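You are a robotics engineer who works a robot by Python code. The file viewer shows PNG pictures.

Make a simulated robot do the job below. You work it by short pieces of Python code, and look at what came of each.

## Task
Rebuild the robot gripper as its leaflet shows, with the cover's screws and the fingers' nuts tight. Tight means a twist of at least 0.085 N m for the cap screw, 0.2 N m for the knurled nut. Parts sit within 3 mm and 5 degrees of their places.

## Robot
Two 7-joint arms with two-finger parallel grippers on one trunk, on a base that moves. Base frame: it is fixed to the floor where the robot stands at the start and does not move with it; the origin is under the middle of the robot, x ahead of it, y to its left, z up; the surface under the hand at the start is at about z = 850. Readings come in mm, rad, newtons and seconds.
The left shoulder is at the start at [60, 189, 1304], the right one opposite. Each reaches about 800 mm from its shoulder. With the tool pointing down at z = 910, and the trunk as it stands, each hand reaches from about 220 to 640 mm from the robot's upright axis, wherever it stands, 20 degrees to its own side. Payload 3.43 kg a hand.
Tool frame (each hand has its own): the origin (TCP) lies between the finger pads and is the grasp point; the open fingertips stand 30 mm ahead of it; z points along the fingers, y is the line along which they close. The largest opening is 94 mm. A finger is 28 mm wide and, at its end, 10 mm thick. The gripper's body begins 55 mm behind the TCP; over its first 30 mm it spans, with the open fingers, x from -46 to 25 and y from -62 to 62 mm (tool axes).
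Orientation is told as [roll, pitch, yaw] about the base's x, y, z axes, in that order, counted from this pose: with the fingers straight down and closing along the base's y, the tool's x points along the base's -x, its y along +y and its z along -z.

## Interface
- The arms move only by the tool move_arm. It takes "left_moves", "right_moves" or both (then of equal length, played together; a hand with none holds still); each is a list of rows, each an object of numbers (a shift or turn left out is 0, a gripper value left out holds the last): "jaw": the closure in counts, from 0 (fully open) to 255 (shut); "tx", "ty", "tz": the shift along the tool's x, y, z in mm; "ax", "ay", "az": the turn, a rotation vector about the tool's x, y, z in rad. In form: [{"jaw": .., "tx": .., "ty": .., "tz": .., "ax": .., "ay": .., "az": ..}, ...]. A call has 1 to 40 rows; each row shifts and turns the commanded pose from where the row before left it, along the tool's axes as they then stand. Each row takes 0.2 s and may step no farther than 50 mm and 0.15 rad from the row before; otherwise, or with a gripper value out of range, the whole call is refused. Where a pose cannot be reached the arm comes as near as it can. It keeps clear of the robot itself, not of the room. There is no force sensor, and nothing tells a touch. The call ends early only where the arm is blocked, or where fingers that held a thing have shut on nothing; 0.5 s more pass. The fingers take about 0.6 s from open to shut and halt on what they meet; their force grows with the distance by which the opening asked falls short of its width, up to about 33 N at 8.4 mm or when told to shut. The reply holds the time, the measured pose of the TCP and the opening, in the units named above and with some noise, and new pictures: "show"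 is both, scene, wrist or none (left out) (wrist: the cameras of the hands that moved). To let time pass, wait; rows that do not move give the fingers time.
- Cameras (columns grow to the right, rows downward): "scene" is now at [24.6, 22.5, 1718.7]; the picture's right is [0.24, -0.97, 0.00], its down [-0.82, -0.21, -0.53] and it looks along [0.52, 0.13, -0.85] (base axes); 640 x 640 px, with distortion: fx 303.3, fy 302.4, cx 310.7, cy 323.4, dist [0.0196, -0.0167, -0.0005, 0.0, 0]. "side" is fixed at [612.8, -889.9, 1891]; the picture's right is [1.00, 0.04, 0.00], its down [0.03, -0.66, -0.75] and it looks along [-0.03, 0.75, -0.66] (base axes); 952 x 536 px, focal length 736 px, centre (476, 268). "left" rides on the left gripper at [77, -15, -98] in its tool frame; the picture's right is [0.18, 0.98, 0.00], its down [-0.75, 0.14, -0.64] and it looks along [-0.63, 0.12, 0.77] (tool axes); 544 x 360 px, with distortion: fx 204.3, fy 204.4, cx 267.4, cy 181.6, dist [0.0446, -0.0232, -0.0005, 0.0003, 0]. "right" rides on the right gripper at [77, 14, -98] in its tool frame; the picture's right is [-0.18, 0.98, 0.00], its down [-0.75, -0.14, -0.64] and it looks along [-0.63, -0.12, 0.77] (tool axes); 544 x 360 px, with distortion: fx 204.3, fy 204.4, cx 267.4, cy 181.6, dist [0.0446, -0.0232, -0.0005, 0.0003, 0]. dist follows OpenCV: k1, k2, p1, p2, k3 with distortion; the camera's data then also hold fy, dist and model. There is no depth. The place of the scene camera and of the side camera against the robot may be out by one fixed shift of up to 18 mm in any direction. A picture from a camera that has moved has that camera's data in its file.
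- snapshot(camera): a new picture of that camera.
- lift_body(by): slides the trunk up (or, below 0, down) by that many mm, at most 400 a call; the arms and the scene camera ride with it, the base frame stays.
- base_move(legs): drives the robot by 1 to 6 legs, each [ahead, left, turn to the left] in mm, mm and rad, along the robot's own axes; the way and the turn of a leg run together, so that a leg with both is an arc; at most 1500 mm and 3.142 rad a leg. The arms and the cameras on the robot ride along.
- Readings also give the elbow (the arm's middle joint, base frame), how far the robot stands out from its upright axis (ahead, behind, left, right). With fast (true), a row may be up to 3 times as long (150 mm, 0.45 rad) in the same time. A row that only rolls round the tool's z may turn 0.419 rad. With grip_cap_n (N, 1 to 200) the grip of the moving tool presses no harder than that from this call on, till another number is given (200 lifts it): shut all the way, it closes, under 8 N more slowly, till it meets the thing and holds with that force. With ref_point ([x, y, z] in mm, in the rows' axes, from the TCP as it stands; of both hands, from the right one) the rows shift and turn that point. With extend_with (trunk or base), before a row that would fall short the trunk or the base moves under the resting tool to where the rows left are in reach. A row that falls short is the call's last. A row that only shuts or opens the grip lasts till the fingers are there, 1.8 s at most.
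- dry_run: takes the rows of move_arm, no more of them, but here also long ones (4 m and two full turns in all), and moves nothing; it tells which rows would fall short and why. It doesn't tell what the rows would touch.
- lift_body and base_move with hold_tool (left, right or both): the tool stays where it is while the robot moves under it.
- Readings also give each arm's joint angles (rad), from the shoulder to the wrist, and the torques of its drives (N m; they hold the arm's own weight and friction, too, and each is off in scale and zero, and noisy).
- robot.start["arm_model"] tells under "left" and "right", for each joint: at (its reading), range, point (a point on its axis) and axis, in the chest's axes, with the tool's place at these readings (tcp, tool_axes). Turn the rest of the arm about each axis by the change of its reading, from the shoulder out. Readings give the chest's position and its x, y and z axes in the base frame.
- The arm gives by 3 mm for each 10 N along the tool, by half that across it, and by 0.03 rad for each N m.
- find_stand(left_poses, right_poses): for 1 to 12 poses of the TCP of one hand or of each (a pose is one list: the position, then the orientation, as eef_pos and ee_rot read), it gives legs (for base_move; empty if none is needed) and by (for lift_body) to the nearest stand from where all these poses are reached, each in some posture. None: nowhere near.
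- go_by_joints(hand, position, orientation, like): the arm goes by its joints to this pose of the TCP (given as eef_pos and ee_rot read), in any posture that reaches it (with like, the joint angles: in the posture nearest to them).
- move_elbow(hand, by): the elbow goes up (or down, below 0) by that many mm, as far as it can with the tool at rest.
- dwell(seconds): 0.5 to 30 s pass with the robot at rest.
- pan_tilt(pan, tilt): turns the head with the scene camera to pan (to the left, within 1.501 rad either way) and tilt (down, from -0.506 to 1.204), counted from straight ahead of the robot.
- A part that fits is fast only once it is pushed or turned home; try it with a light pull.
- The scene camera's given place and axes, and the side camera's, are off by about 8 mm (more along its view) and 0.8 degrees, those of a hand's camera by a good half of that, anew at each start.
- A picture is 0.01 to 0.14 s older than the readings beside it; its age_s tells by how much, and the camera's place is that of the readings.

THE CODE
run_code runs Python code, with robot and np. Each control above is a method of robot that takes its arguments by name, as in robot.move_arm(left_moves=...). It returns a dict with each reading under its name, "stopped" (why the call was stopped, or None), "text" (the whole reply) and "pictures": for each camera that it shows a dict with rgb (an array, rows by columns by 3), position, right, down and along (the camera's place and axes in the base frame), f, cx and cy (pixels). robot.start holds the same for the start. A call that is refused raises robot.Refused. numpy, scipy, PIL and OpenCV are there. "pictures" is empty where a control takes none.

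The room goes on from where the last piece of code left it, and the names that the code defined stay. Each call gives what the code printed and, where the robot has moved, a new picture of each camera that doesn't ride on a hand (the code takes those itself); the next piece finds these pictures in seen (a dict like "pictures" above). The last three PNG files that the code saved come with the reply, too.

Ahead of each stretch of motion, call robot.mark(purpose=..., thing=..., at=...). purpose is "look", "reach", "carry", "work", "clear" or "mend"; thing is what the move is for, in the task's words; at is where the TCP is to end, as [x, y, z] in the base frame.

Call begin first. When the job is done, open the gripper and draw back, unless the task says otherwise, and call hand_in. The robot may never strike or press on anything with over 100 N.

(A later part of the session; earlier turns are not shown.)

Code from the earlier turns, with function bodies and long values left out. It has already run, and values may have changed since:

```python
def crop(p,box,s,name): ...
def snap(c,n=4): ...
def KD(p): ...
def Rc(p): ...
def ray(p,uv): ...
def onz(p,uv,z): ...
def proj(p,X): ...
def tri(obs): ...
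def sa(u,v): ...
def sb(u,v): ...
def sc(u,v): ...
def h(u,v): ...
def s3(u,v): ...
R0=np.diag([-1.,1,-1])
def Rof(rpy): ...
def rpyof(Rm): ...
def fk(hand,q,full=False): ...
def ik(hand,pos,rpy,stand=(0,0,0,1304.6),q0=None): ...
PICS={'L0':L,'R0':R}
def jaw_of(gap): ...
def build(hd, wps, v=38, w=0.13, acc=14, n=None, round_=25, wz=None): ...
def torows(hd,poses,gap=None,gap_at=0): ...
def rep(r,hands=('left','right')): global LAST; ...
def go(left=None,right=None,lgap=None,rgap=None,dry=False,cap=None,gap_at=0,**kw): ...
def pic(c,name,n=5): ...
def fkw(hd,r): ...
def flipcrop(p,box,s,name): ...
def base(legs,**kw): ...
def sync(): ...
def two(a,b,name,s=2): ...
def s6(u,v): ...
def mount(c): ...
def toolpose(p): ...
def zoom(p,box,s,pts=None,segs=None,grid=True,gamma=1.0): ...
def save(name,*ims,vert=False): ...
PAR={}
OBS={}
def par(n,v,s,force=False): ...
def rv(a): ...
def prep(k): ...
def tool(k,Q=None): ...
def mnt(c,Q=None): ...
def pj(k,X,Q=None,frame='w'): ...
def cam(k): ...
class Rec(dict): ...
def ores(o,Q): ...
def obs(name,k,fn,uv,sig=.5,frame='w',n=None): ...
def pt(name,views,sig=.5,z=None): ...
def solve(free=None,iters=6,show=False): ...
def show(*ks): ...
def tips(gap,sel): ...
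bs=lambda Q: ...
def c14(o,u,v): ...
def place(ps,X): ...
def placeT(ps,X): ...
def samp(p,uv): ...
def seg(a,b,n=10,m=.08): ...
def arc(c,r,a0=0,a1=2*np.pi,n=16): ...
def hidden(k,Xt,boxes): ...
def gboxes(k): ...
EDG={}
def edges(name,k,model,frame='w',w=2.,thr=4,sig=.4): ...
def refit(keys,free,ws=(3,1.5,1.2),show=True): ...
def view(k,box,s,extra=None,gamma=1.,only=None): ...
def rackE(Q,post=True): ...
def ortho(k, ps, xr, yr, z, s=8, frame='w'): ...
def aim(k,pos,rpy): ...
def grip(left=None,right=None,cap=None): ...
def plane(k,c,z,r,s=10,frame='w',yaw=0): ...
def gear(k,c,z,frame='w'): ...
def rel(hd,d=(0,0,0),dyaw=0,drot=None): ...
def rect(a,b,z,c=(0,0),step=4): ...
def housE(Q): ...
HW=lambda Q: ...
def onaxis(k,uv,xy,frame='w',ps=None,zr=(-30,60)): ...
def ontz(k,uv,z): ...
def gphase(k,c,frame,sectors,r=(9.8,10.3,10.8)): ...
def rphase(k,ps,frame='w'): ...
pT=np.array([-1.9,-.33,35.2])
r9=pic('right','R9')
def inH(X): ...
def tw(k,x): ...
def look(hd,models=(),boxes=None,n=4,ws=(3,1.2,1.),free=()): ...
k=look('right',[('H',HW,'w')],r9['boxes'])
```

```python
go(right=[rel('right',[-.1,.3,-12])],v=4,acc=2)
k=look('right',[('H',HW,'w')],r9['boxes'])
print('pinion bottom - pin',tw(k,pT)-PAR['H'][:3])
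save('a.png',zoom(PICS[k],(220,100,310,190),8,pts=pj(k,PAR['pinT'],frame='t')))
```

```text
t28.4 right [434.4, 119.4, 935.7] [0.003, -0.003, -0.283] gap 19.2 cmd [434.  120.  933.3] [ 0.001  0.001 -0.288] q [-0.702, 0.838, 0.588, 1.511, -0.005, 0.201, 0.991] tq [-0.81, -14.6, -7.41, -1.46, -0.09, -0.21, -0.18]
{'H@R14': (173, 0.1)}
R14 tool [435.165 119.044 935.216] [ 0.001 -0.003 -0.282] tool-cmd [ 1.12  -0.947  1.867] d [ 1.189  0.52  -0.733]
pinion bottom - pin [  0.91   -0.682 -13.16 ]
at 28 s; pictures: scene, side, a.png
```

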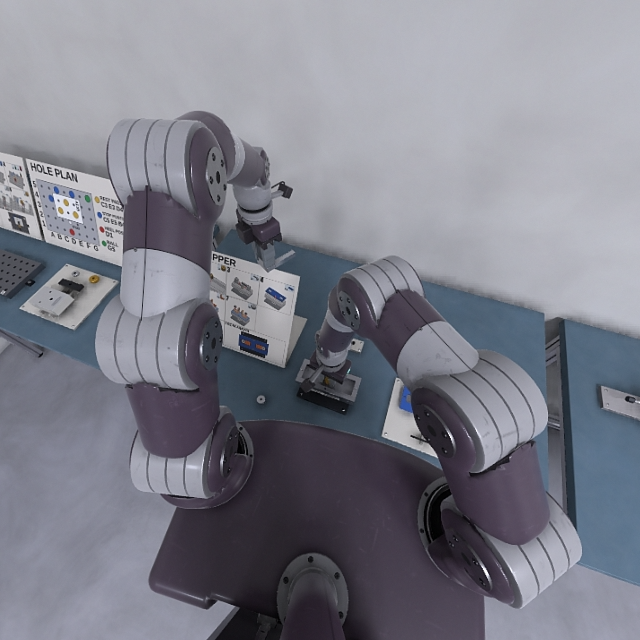

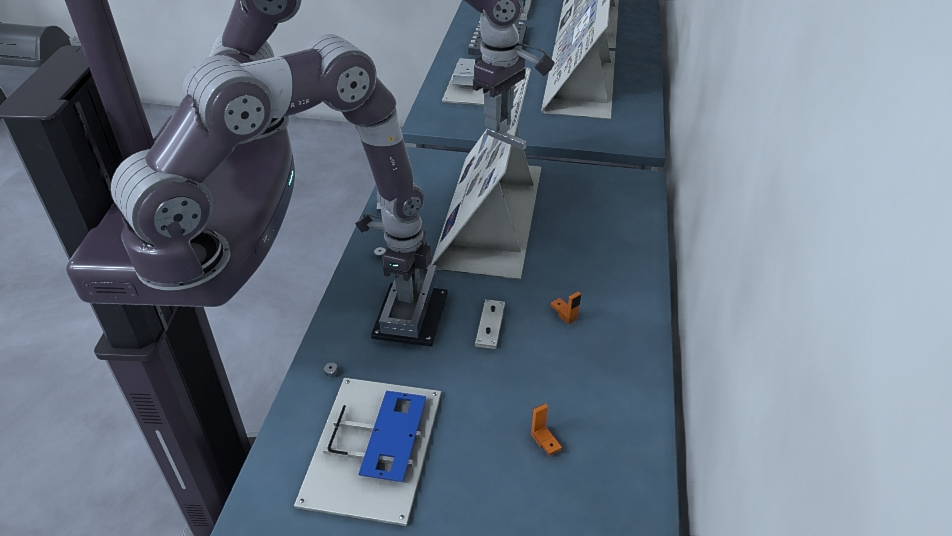

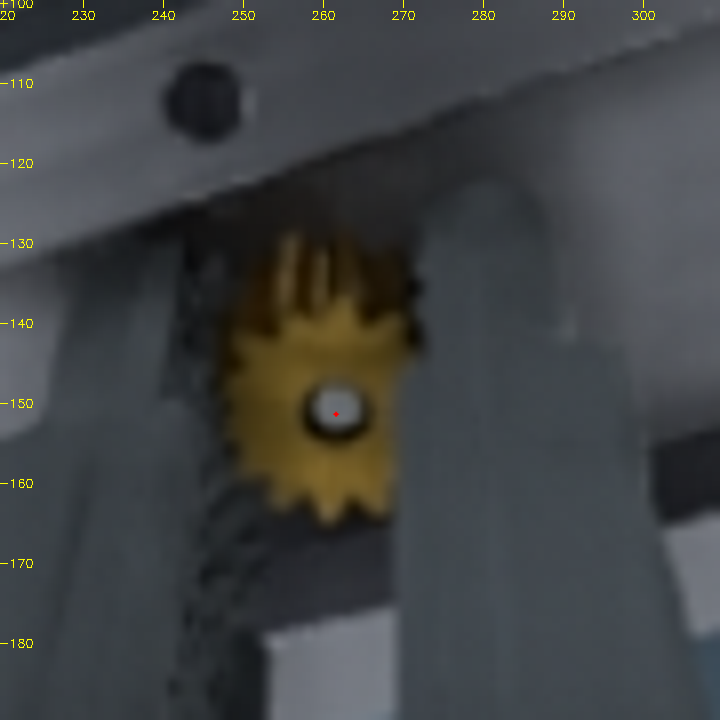

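```python
obs('pinlink','R14',lambda Q:place(Q['H'],[0,0,-.8]),[(261.5,150.3)],sig=1.)
print('pin predicted',pj('R14',place(PAR['H'],[0,0,-.8])))
OBS.pop('pinlink@R14')
robot.mark(purpose='clear',thing='pinion',at=[435,119,985])
go(right=[rel('right',[0,0,-.5])],rgap=31,n=2)
go(right=[rel('right',[0,0,40])])
k=look('right',[('H',HW,'w')]); kP=k
print('tooth phase in housing',gphase(k,place(PAR['H'],[0,0,-1.3]),'w',[PAR['H'][3]+np.pi/2,PAR['H'][3]+1.5*np.pi]))
hy=PAR['H'][3]; slotL=place(PAR['H'],[60,0,0]); slotR=place(PAR['H'],[-60,0,0]); print(slotL,slotR)
robot.mark(purpose='carry',thing='rack',at=[*slotL[:2],945])
go(left=[([505,235,1185],[0,0,2.0]),([*slotL[:2],1000],[0,0,hy])],right=[([438,20,1020],[0,0,.2]),([442,-169,1000],[0,0,hy])],rgap=94)
kl=look('left',[('H',HW,'w')],[([-14,-23,10],[14,23,47]),([0,7,30],[76,23,47])])
kr=look('right')
save('a.png',ortho(kP,PAR['H'],(-30,30),(-25,25),-1.3,12))
save('b.png',view(kl,(180,0,400,200),5))
save('c.png',zoom(PICS[kr],(110,0,390,200),5))
```

```text
pin predicted [[261.802 150.147]]
t29.3 right [434.8, 118.4, 936.9] [0.001, -0.003, -0.283] gap 30.7 cmd [434.  120.  932.8] [ 0.001  0.001 -0.288] q [-0.7, 0.84, 0.586, 1.51, -0.007, 0.204, 0.99] tq [-1.12, -13.46, -7.34, -1.81, -0.14, -0.04, -0.1]
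t30.3 right [436.0, 120.3, 976.0] [0.001, -0.003, -0.283] gap 30.7 cmd [434.  120.  972.8] [ 0.001  0.001 -0.288] q [-0.702, 0.721, 0.571, 1.588, -0.005, 0.26, 0.991] tq [-1.53, -13.13, -7.79, -1.94, -0.14, -0.05, -0.1]
{'H@R15': (189, 0.1)}
R15 tool [436.158 120.065 975.799] [-0.    -0.002 -0.282] tool-cmd [2.113 0.074 2.95 ] d [ 0.051 -0.169 -0.365]
tooth phase in housing [0.079 0.005]
[443.779 178.401 913.181] [428.401  59.391 913.181]
t34.6 left [445.5, 179.0, 1000.2] [-0.002, -0.004, 1.449] gap 23.7 cmd [ 443.8  178.4 1000. ] [0.    0.    1.442] q [-0.265, 0.513, 0.665, 1.852, -0.038, 0.108, 1.751] tq [0.05, -12.32, -6.88, -0.57, 0.11, 0.07, -0.08]
t34.6 right [443.9, -168.6, 1000.2] [0.0, -0.002, 1.442] gap 94.0 cmd [ 442. -169. 1000.] [0.    0.    1.442] q [0.166, 0.517, 0.646, 1.894, 0.023, 0.084, -1.63] tq [-0.67, -11.84, -6.14, -0.79, -0.17, -0.11, -0.17]
{'H@L10': (65, 0.2)}
L10 tool [ 445.421  177.515 1000.062] [-0.002 -0.003  1.448] tool-cmd [ 1.642 -0.886  0.062] d [-0.765 -0.944  0.242]
R16 tool [ 444.279 -168.743 1000.381] [ 0.001 -0.002  1.444] tool-cmd [2.279 0.257 0.381] d [0. 0. 0.]
at 35 s; pictures: scene, side, a.png, b.png, c.png
```

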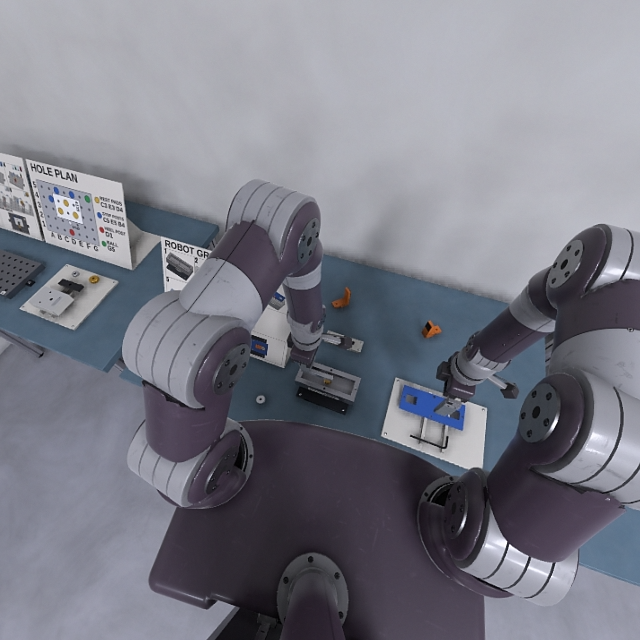

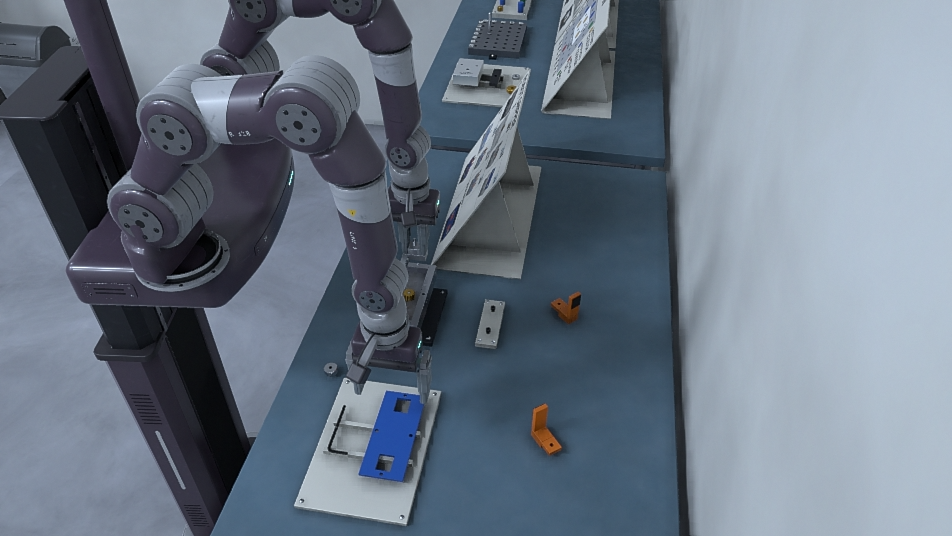

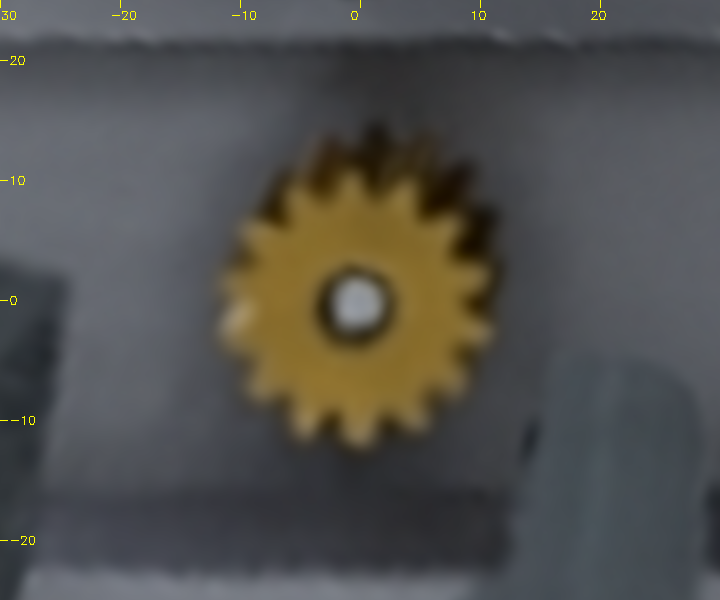

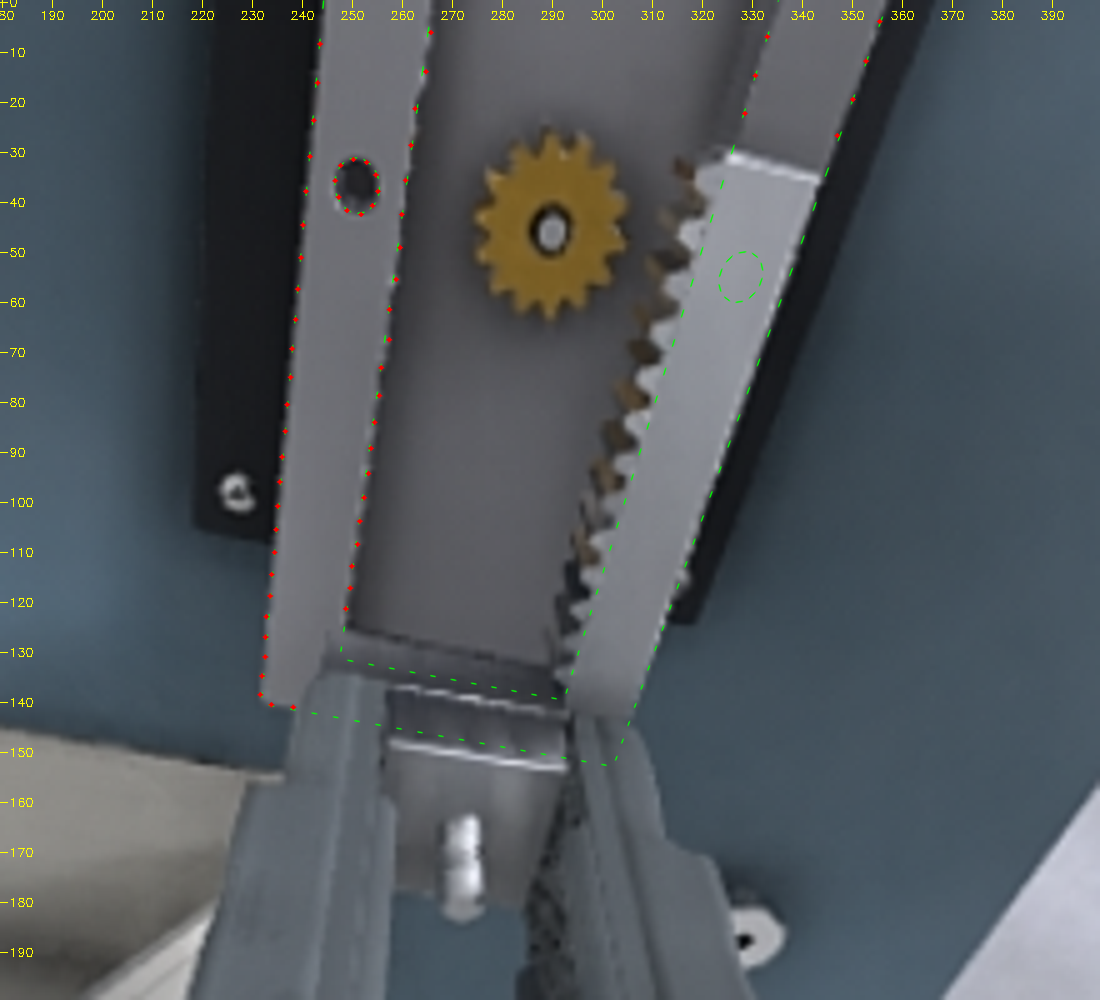

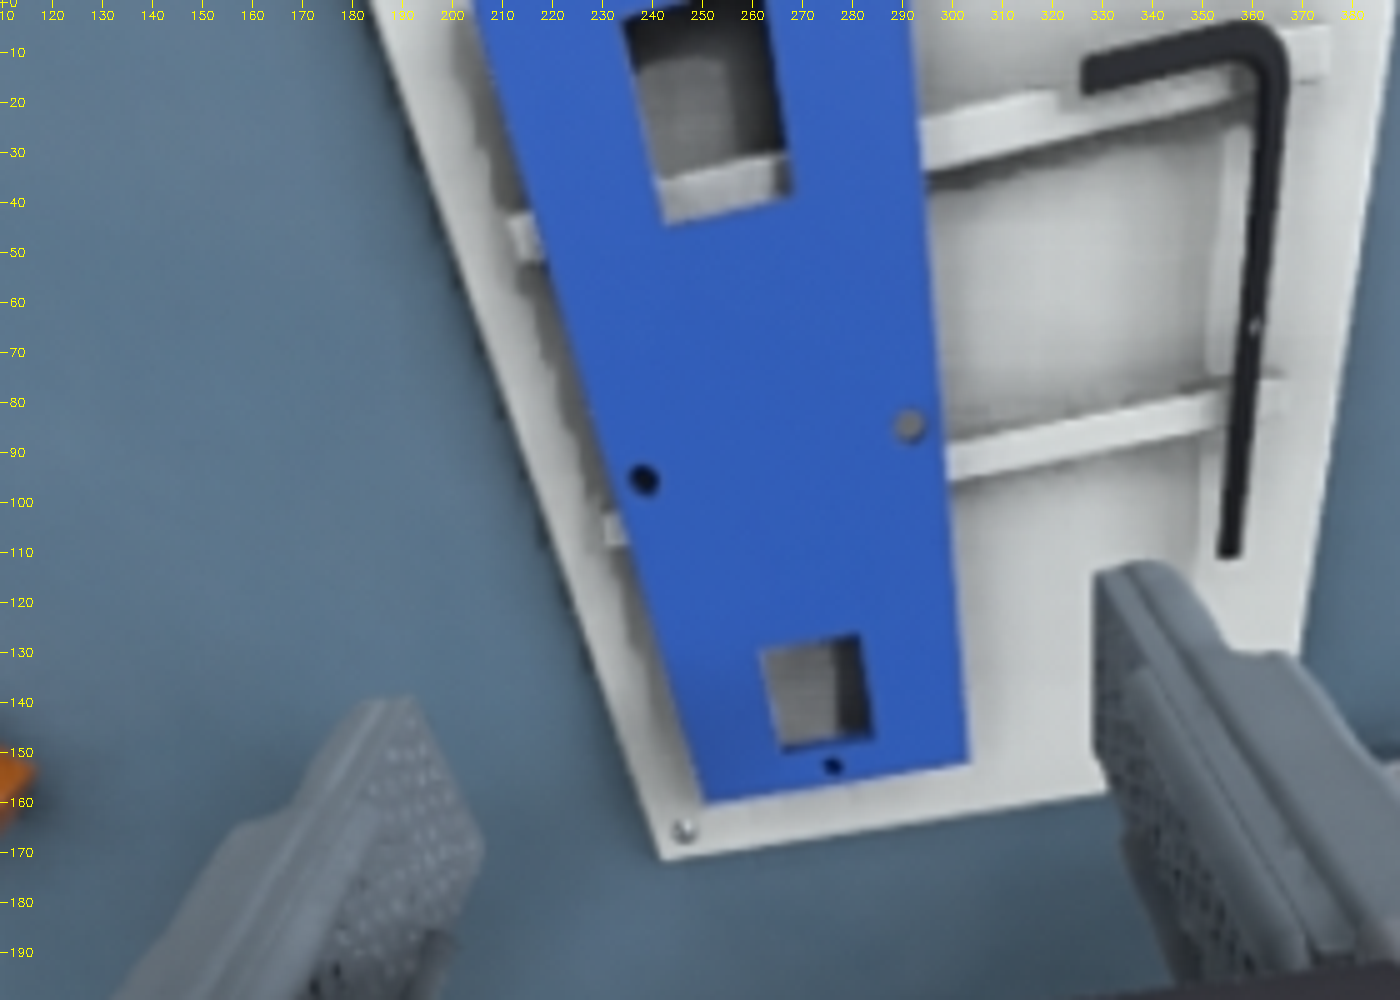

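```python
c=cam(kr); W=onz(c,[(233.7,3.3),(242.4,44.7),(268.3,38.8),(261,129.4),(281.7,126.3),(284.5,147.2),(265.6,150),(238.4,95.5),(291.3,84.8),(276.2,152.7),(250.3,160.5),(303.5,152)],880); print(W)
cc=(W[7]+W[8])/2; d=W[9]-cc
par('C',[*cc,np.arctan2(d[1],d[0])],[5,5,5,.05]); print((W-cc)@rv([0,0,PAR['C'][3]]))
par('cv',[85,36,58,15,12.8,29,2.9,79,2.6],[1,1,2,2,1,.5,.4,1,.4])
def covE(Q):
    a,b,wc,wa,wb,e,r,dx,dr=Q['cv']
    return np.concatenate([rect(a,b,0),rect(wa,wb,0,(wc,0),3),rect(wa,wb,0,(-wc,0),3),arc([0,e,0],r,n=10),arc([0,-e,0],r,n=10),arc([dx,0,0],dr,n=8),arc([-dx,0,0],dr,n=8)])
CW=lambda Q:place(Q['C'],covE(Q))
for k in('R0','R7',kr): edges('C',k,CW,sig=.6 if k==kr else 1.2,thr=8)
refit(['C@R0','C@R7','C@'+kr],['C','cv','d_R7'],ws=(3,1.5))
par('rackT',[0,0,-45.4,np.pi,0,0],[3,3,1,.02,.004,.006])
def rackHeld(Q):
    cl,W,Lb,h1,pw,h2=Q['rk']
    return np.concatenate([seg([cl+3,-W,h1],[Lb,-W,h1],30,.03),seg([Lb,-W,h1],[Lb,-W+8,h1],5,.15),seg([cl,-pw+2,h2],[cl,pw-2,h2],8),seg([-cl,-pw+1,h2],[-cl,-5,h2],3,.15),seg([-cl,7,h2],[-cl,3,h2],3,.15),seg([cl,W,0],[cl,-8,0],10),seg([cl,W,0],[cl,W,h1-3],4,.2)])
for k in('L5','L6','L7'): edges('rackT',k,lambda Q:placeT(Q['rackT'],rackHeld(Q)),frame='t',sig=.6)
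refit(['rackT@L5','rackT@L6','rackT@L7'],['rackT'],ws=(3,1.5))
refit(['C@R0','C@R7','C@'+kr,'H@'+kl],None,ws=(1.2,1.))
show('m_left','m_right','hs','H','C','cv','rk','rackT','d_'+kl,'d_'+kr)
print('rack in L4',(PAR['rack2w'][:3]-tool('L4')[0])@tool('L4')[1]@R0)
save('a.png',view('L6',(230,15,355,190),6,only=['rackT']),view(kr,(190,0,320,170),6))
```

```text
[[ 442.293 -248.687  880.   ]
 [ 446.318 -220.87   880.   ]
 [ 422.811 -217.749  880.   ]
 [ 457.286 -138.73   880.   ]
 [ 433.271 -134.889  880.   ]
 [ 437.306 -107.155  880.   ]
 [ 460.949 -110.683  880.   ]
 [ 467.234 -181.784  880.   ]
 [ 412.277 -174.676  880.   ]
 [ 449.393 -102.716  880.   ]
 [ 485.005 -101.838  880.   ]
 [ 416.251  -92.877  880.   ]]
[[-69.569 -11.436   0.   ]
 [-41.466 -11.907   0.   ]
 [-41.346  11.806   0.   ]
 [ 41.402 -12.389   0.   ]
 [ 42.171  11.919   0.   ]
 [ 70.193  11.427   0.   ]
 [ 69.687 -12.472   0.   ]
 [ -0.046 -27.707   0.   ]
 [  0.046  27.707   0.   ]
 [ 76.127  -0.      0.   ]
 [ 81.506 -35.215   0.   ]
 [ 81.691  34.121   0.   ]]
Traceback (most recent call last):
  File "code14", line 49, in refit
    solve(free,iters=4)
    ~~~~~^^^^^^^^^^^^^^
  File "code13", line 53, in solve
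    r0=ores(o,PAR); J=[];idx=[]
  File "code13", line 32, in ores
    e=pj(o['pic'],o['fn'](Q),Q,o['frame'])-o['uv']
                  ~~~~~~~^^^
  File "code14", line 44, in <lambda>
    obs(name,k,lambda Q:model(Q)[idx,0],(a+s[j][:,None]*n)[idx],sig,frame,n[idx])
                        ~~~~~~~~^^^^^^^
IndexError: index 224 is out of bounds for axis 0 with size 224
at 35 s; pictures: none, as the robot has not moved
```

```python
def rect(a,b,z,na,nb,c=(0,0)):
    C=[[c[0]+sx*a,c[1]+sy*b,z] for sx,sy in[(-1,-1),(1,-1),(1,1),(-1,1)]]
    return np.concatenate([seg(C[i-1],C[i],nb if i%2==0 else na,min(.2,1/(b if i%2==0 else a))) for i in range(4)])
def housE(Q):
    a,b,c,d,e,r=Q['hs']; return np.concatenate([rect(a,b,0,42,18),rect(c,d,0,36,11),arc([0,e,0],r,n=12),arc([0,-e,0],r,n=12)])
def covE(Q):
    a,b,wc,wa,wb,e,r,dx,dr=Q['cv']
    return np.concatenate([rect(a,b,0,42,18),rect(wa,wb,0,10,8,(wc,0)),rect(wa,wb,0,10,8,(-wc,0)),arc([0,e,0],r,n=10),arc([0,-e,0],r,n=10),arc([dx,0,0],dr,n=8),arc([-dx,0,0],dr,n=8)])
W=onz(cam(kr),[(238.4,95.5),(291.3,84.8),(276.2,152.7)],870); cc=(W[0]+W[1])/2; d=W[2]-cc
par('C',[*cc,np.arctan2(d[1],d[0])],[5,5,5,.05],force=True); par('cv',[85,36,58,15,12.5,29,2.9,79,2.6],[1,1,2,2,1,.5,.4,1,.4],force=True)
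for key in list(OBS):
    if key.startswith(('H@','C@')): OBS.pop(key)
PAR['d_R7'][:]=0
refit([k for k in EDG if k.startswith('H@')],None,ws=(1.2,))
refit(['C@R0','C@R7','C@'+kr],['C','cv','d_R7'],ws=(3,1.5))
par('rackT',[0,0,-45.4,np.pi,0,0],[3,3,1,.02,.004,.006])
def rackHeld(Q):
    cl,W,Lb,h1,pw,h2=Q['rk']
    return np.concatenate([seg([cl+3,-W,h1],[Lb,-W,h1],30,.03),seg([Lb,-W,h1],[Lb,-W+8,h1],5,.15),seg([cl,-pw+2,h2],[cl,pw-2,h2],8),seg([-cl,-pw+1,h2],[-cl,-5,h2],3,.15),seg([-cl,7,h2],[-cl,3,h2],3,.15),seg([cl,W,0],[cl,-8,0],10),seg([cl,W,0],[cl,W,h1-3],4,.2)])
for k in('L5','L6','L7'): edges('rackT',k,lambda Q:placeT(Q['rackT'],rackHeld(Q)),frame='t',sig=.6)
refit(['rackT@L5','rackT@L6','rackT@L7'],['rackT'],ws=(3,1.5))
refit(['C@R0','C@R7','C@'+kr,'H@'+kl],None,ws=(1.2,1.))
show('m_left','m_right','hs','H','C','cv','rk','rackT','d_'+kl,'d_'+kr)
print('rack in L4',(PAR['rack2w'][:3]-tool('L4')[0])@tool('L4')[1]@R0)
print('pin predicted',pj('R14',place(PAR['H'],[0,0,-.8])),tw('R14',PAR['pinT'])-PAR['H'][:3])
save('a.png',view('L6',(230,15,355,190),5,only=['rackT']),view(kr,(190,0,320,175),5))
```

```text
{'H@L0': (238, 0.12), 'H@R0': (141, 0.13), 'H@L7': (238, 0.13), 'H@R8': (186, 0.11), 'H@R9': (177, 0.11), 'H@R10': (179, 0.12), 'H@R11': (177, 0.1), 'H@R12': (179, 0.12), 'H@R13': (177, 0.11), 'H@R14': (177, 0.12), 'H@R15': (195, 0.11), 'H@L10': (67, 0.18)}
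{'C@R0': (222, 0.2), 'C@R7': (225, 0.18), 'C@R16': (186, 0.1)}
{'rackT@L5': (62, 0.11), 'rackT@L6': (61, 0.1), 'rackT@L7': (62, 0.2)}
{'C@R0': (215, 0.2), 'C@R7': (222, 0.19), 'C@R16': (184, 0.11), 'H@L10': (67, 0.2)}
m_left [-0.0157 -1.9906  4.4537  0.0085  0.0034 -0.0014] sd [0.358 0.186 0.473 0.001 0.001 0.001]
m_right [-3.9175  3.6493 -4.1173 -0.0003 -0.0028  0.0026] sd [0.317 0.192 0.495 0.001 0.001 0.001]
hs [85.027 35.993 72.516 22.044 29.021  2.984] sd [0.16  0.071 0.139 0.048 0.076 0.036]
H [435.96  119.103 913.206   1.442] sd [0.275 0.246 0.582 0.001]
C [ 440.803 -176.124  871.847    1.44 ] sd [0.486 0.544 1.015 0.002]
cv [84.505 35.726 57.955 14.892 12.349 28.7    2.998 78.873  2.487] sd [0.291 0.129 0.224 0.169 0.114 0.219 0.147 0.478 0.257]
rk [11.927 21.6   73.838 12.754 11.799 27.013] sd [0.073 0.103 0.312 0.347 0.079 0.305]
rackT [ -0.3397  -0.0764 -45.186    3.1415   0.0005   0.0016] sd [0.316 0.168 0.558 0.003 0.004 0.005]
d_L10 [-0.8367 -0.7005  0.2987 -0.0003  0.0003  0.    ] sd [0.317 0.375 0.434 0.001 0.001 0.001]
d_R16 [ 0.005  -0.1213 -0.2806 -0.0001 -0.      0.0002] sd [0.483 0.62  0.602 0.001 0.001 0.001]
rack in L4 [ -0.551  -0.549 -45.671]
pin predicted [[261.789 150.159]] [ 0.765 -0.628 -0.884]
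at 35 s; pictures: a.png
```

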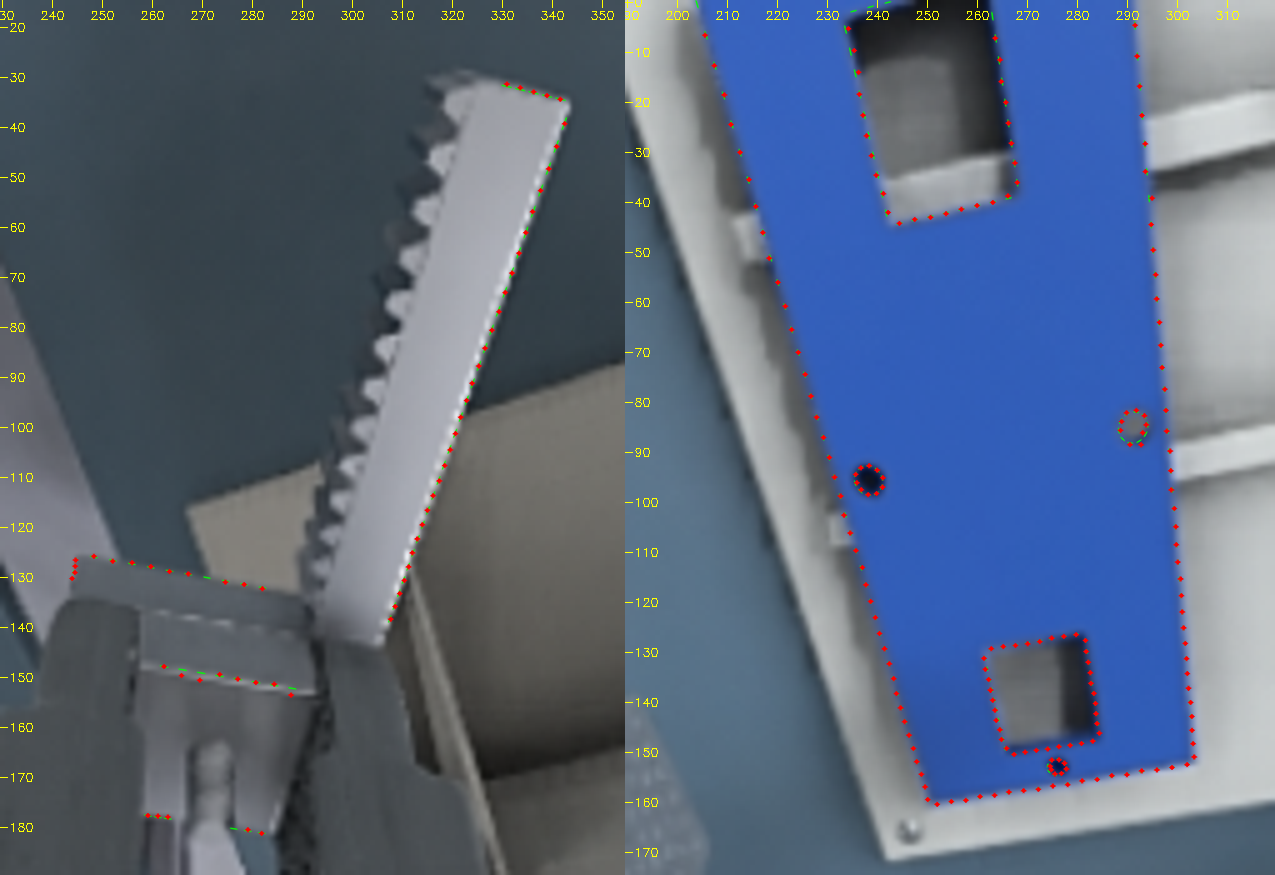

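```python
B=onz(cam('L0'),[((310+.5)/7-.5,20+(163+.5)/7-.5),((933+.5)/7-.5,20+(361+.5)/7-.5)],860);print('base bolts',np.linalg.norm(B[0]-B[1]),'leaflet',(np.hypot(868-310,342-133)+np.hypot(791-200,679-474))/2/804*170)
def objw(k,name):
    ps=PAR[name]; t,Rt=tool(k); o=t+Rt@placeT(ps,[0,0,0]); A=(t+placeT(ps,np.eye(3))@Rt.T-o).T; return o,A
def aimobj(k,name,pos,yaw):
    # command that brings the held object's origin to pos with the given yaw, leaving the tilt as it is
    o,A=objw(k,name); dy=(yaw-np.arctan2(A[1,0],A[0,0])+np.pi)%(2*np.pi)-np.pi; Rz=rv([0,0,dy]); t,_=tool(k); c,Rm=PICS[k]['cmd']
    return (c+np.array(pos)+Rz@(t-o)-t,Rz@Rm)
def objH(k,name):
    o,A=objw(k,name); y=(np.arctan2(A[1,0],A[0,0])-PAR['H'][3]+np.pi/2)%np.pi-np.pi/2
    print(name,'in housing',inH(o),'yaw',round(y,4),'up',A[:,2]); return inH(o),y
RB=[([-14,-23,10],[14,23,47]),([0,7,30],[76,23,47])]
objH(kl,'rackT')
go(left=[aimobj(kl,'rackT',place(PAR['H'],[59.7,0,3.5]),PAR['H'][3]+np.pi)],acc=7)
k=look('left',[('H',HW,'w')],RB); objH(k,'rackT')
save('a.png',view(k,(200,0,400,200),5))
```

```text
base bolts 129.574187748731 leaflet 129.1282245956232
rackT in housing [59.194 -1.912 41.726] yaw 0.0066 up [-0.002 -0.002  1.   ]
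t35.8 left [443.3, 177.4, 961.4] [0.001, -0.004, 1.44] gap 23.7 cmd [441.9 179.2 961.8] [0.    0.    1.436] q [-0.269, 0.621, 0.719, 1.756, -0.089, 0.045, 1.796] tq [-0.09, -12.79, -6.89, -0.3, 0.07, 0.08, -0.04]
{'H@L11': (83, 0.11)}
L11 tool [443.208 177.338 961.202] [ 0.001 -0.004  1.439] tool-cmd [ 1.259 -1.812 -0.571] d [-0.365 -0.241  0.241]
rackT in housing [58.544  0.308  2.809] yaw -0.0024 up [ 0.002 -0.003  1.   ]
at 36 s; pictures: scene, side, a.png
```

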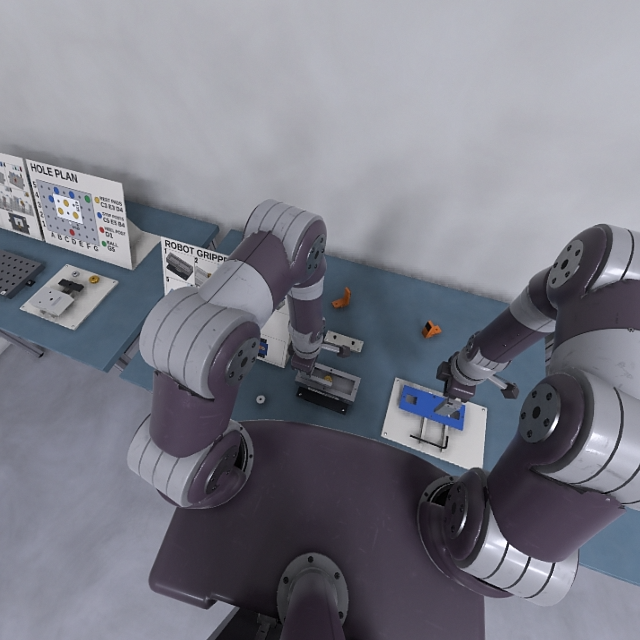

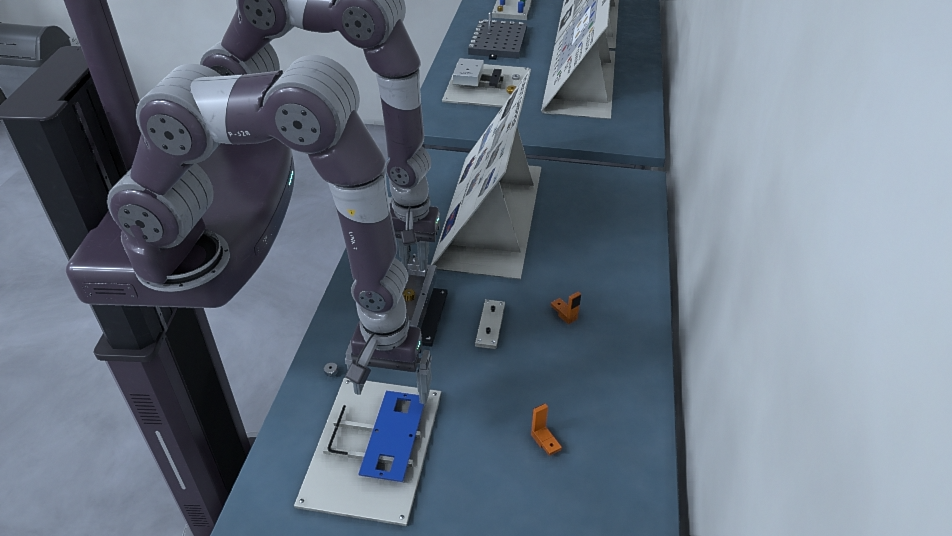

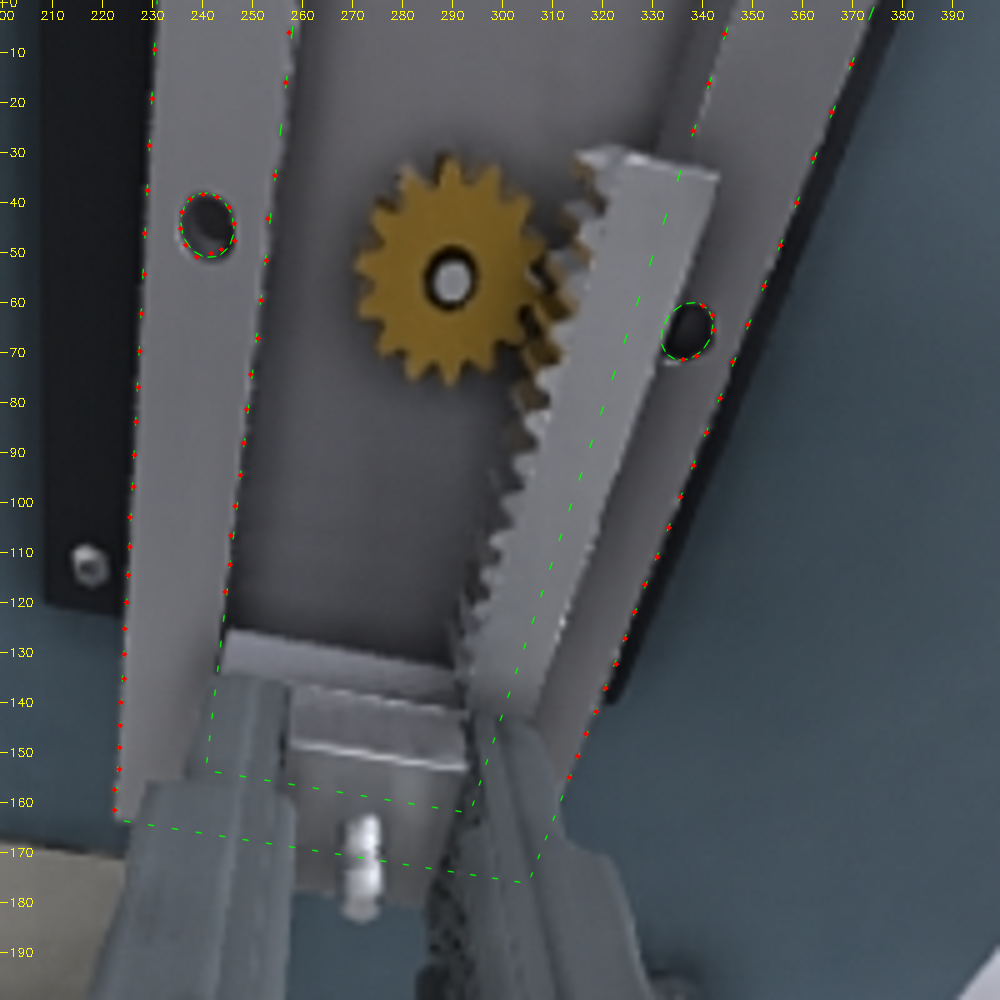

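```python
par('pinH',[0,0,-1.3],[1,1,.2])
for kk in('L10','L11','R15'): edges('pH',kk,lambda Q:place(Q['H'],arc(Q['pinH'],Q['gr'][0]+.15)),sig=.5,w=.7)
solve(['pinH']); show('pinH')
print(gphase('L10',place(PAR['H'],PAR['pinH']),'w',[PAR['H'][3]+np.pi/2,PAR['H'][3]+1.5*np.pi]))
print('rack tooth',rphase('L6',PAR['rackT'],'t'),rphase('L5',PAR['rackT'],'t'))
go(left=[aimobj(k,'rackT',place(PAR['H'],[59.75,0,1.2]),PAR['H'][3]+np.pi)],v=1,acc=1)
k=look('left',[('H',HW,'w')],RB); objH(k,'rackT')
save('a.png',ortho('L10',PAR['H'],(-20,20),(-25,25),-1.3,12),ortho(k,PAR['H'],(-20,60),(-25,25),0,12))
```

```text
pinH [-0.015  -0.2199 -1.2287] sd [0.074 0.078 0.179]
[0.044 0.029]
rack tooth (np.float64(4.505999999999977), np.float64(58.07929769848462)) (np.float64(4.497999999999978), np.float64(58.06513446669459))
t36.6 left [443.1, 178.3, 960.8] [0.001, -0.005, 1.44] gap 23.7 cmd [442.4 180.3 960.2] [0.    0.    1.438] q [-0.264, 0.623, 0.719, 1.754, -0.093, 0.045, 1.796] tq [0.05, -12.46, -6.71, -0.42, 0.02, 0.09, -0.02]
{'H@L12': (85, 0.11)}
L12 tool [444.088 178.518 960.824] [ 0.001 -0.005  1.439] tool-cmd [ 1.677 -1.789  0.659] d [-0.035 -0.085 -0.054]
rackT in housing [59.861 -0.411  2.431] yaw -0.0026 up [ 0.001 -0.004  1.   ]
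at 37 s; pictures: scene, side, a.png
```

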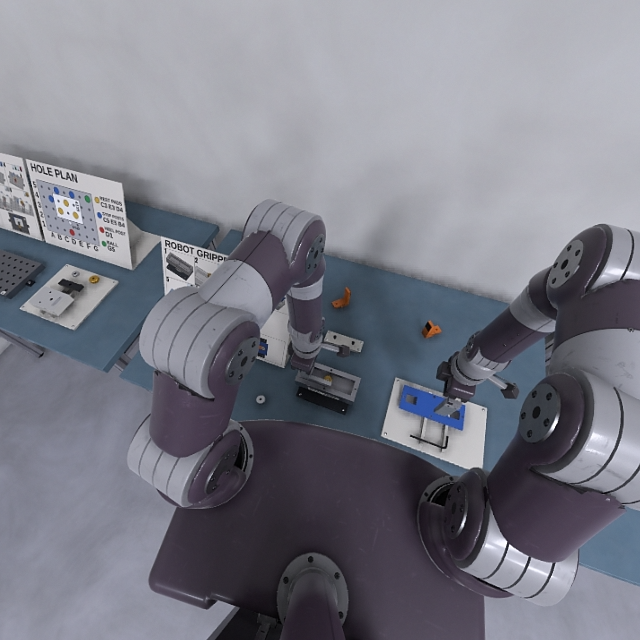

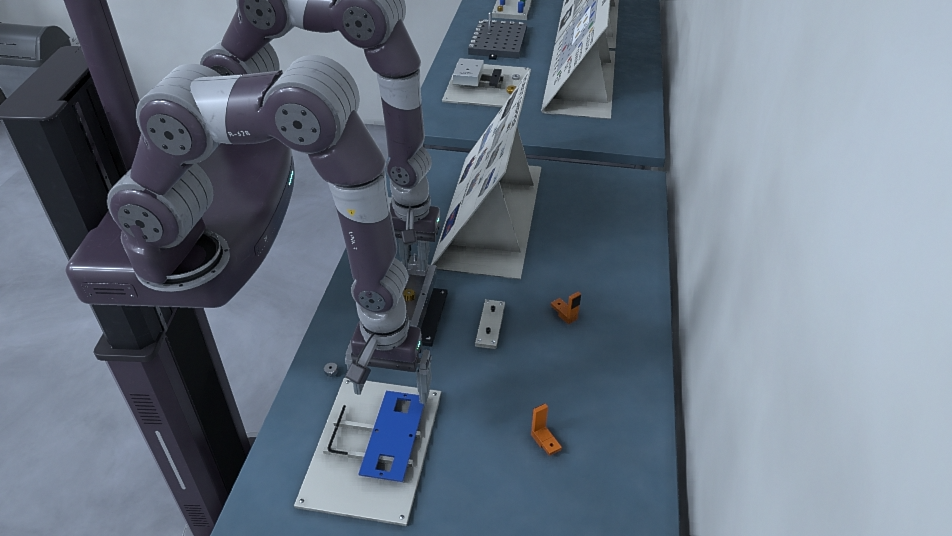

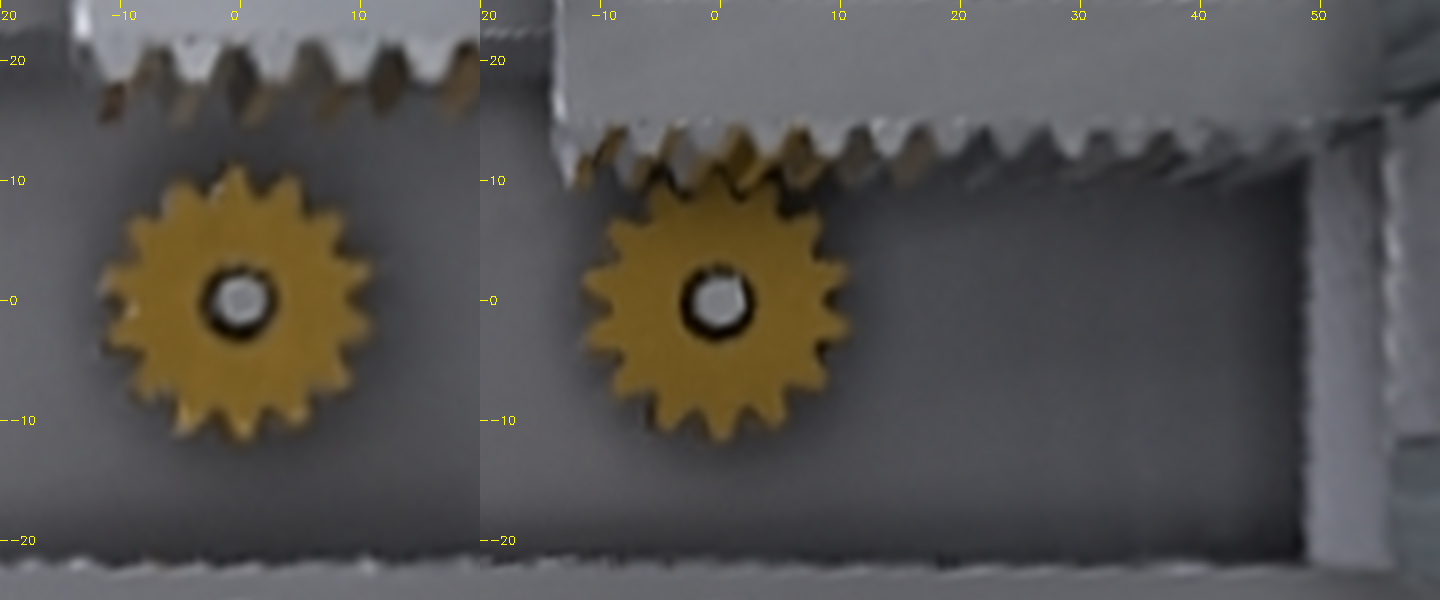

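```python
def hrel(hd,d,dyaw=0): return rel(hd,rv([0,0,PAR['H'][3]])@np.array(d,float),dyaw)
go(left=[hrel('left',[0,.15,-4.5])],v=1.5,acc=1)
k=look('left',[('H',HW,'w')],RB); objH(k,'rackT')
```

```text
t37.6 left [442.8, 179.7, 959.3] [-0.004, -0.002, 1.44] gap 23.7 cmd [442.3 180.3 955.7] [0.    0.    1.438] q [-0.26, 0.627, 0.728, 1.747, -0.099, 0.037, 1.798] tq [0.07, -9.67, -5.3, -0.73, 0.18, -0.16, -0.05]
{'H@L13': (86, 0.2)}
L13 tool [443.953 178.979 958.983] [-0.004 -0.003  1.44 ] tool-cmd [ 1.691 -1.347  3.319] d [ 0.36  -0.817  0.14 ]
rackT in housing [60.179 -0.456  0.591] yaw -0.002 up [-0.003 -0.     1.   ]
at 38 s; pictures: scene, side
```

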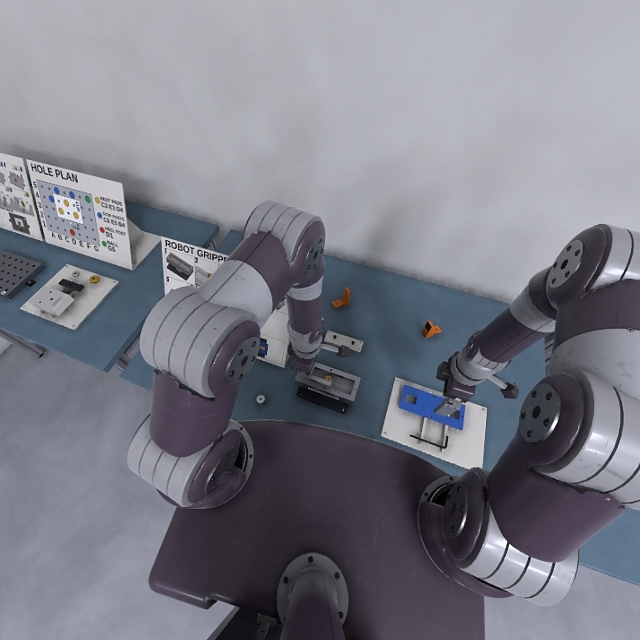

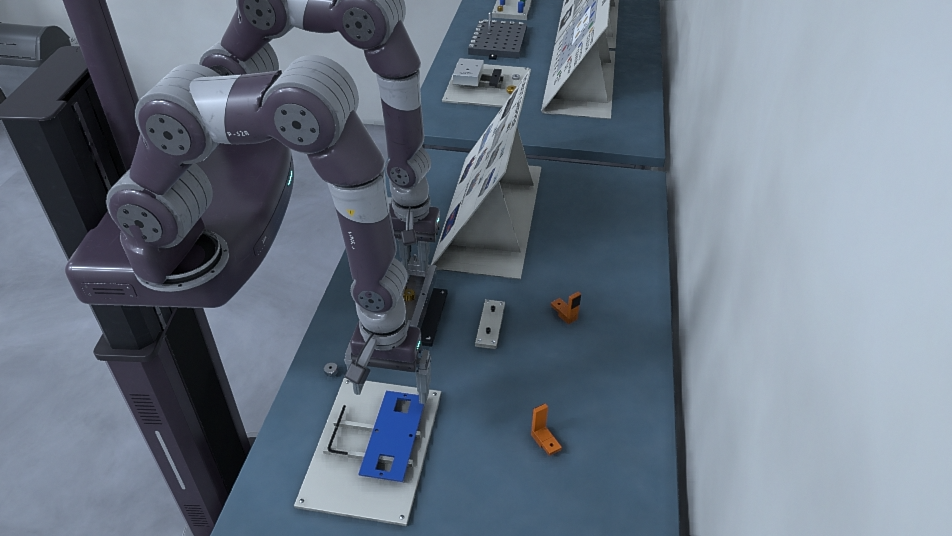

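```python
par('rackT',[0,0,-45.78,np.pi,0,0],[3,3,.1,.02,.004,.006],force=True); solve(['rackT']); show('rackT'); objH(k,'rackT')
go(left=[hrel('left',[-.7,.7,1.0])],v=.6,acc=1)
k=look('left',[('H',HW,'w')],RB); objH(k,'rackT')
```

```text
rackT [ -0.2361   0.1029 -45.6759   3.1434  -0.0001   0.0048] sd [0.079 0.105 0.088 0.002 0.004 0.004]
rackT in housing [60.284 -0.279  0.101] yaw -0.0001 up [-0.004  0.003  1.   ]
t38.3 left [442.8, 179.6, 959.3] [-0.002, -0.002, 1.442] gap 23.7 cmd [441.5 179.7 956.7] [0.    0.    1.438] q [-0.262, 0.621, 0.733, 1.745, -0.105, 0.037, 1.806] tq [-0.11, -10.86, -5.52, -0.61, 0.05, 0.06, -0.04]
{'H@L14': (85, 0.19)}
L14 tool [443.997 179.029 959.047] [-0.003 -0.003  1.441] tool-cmd [ 2.52  -0.694  2.383] d [ 0.43  -0.673  0.197]
rackT in housing [60.342 -0.261  0.165] yaw 0.0012 up [-0.002  0.003  1.   ]
at 38 s; pictures: scene, side
```

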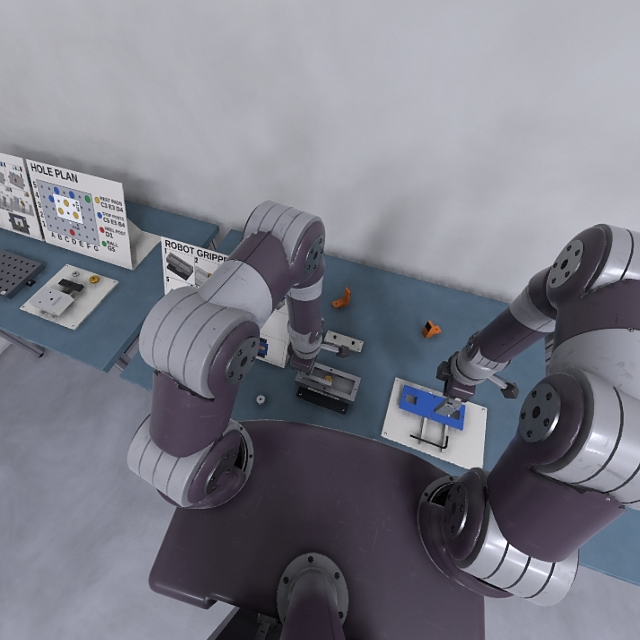

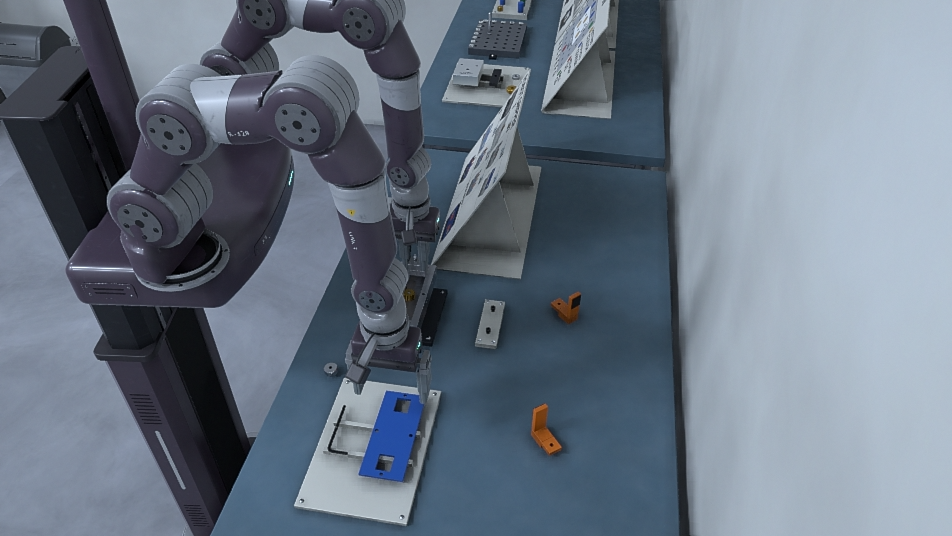

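```python
go(left=[hrel('left',[-.6,.3,.7])],v=.6,acc=1)
k=look('left',[('H',HW,'w')],RB); objH(k,'rackT')
save('a.png',ortho(k,PAR['H'],(-20,80),(-30,30),0,12))
```

```text
t38.8 left [442.8, 179.6, 959.3] [-0.002, -0.002, 1.442] gap 23.7 cmd [441.1 179.2 957.4] [0.    0.    1.438] q [-0.262, 0.621, 0.735, 1.744, -0.105, 0.037, 1.806] tq [-0.36, -10.7, -5.68, -0.43, 0.05, 0.03, -0.05]
{'H@L15': (85, 0.11)}
L15 tool [444.001 179.019 959.074] [-0.003 -0.002  1.441] tool-cmd [ 2.899 -0.147  1.709] d [ 0.427 -0.677  0.228]
rackT in housing [60.327 -0.273  0.191] yaw 0.0013 up [-0.003  0.003  1.   ]
at 39 s; pictures: scene, side, a.png
```

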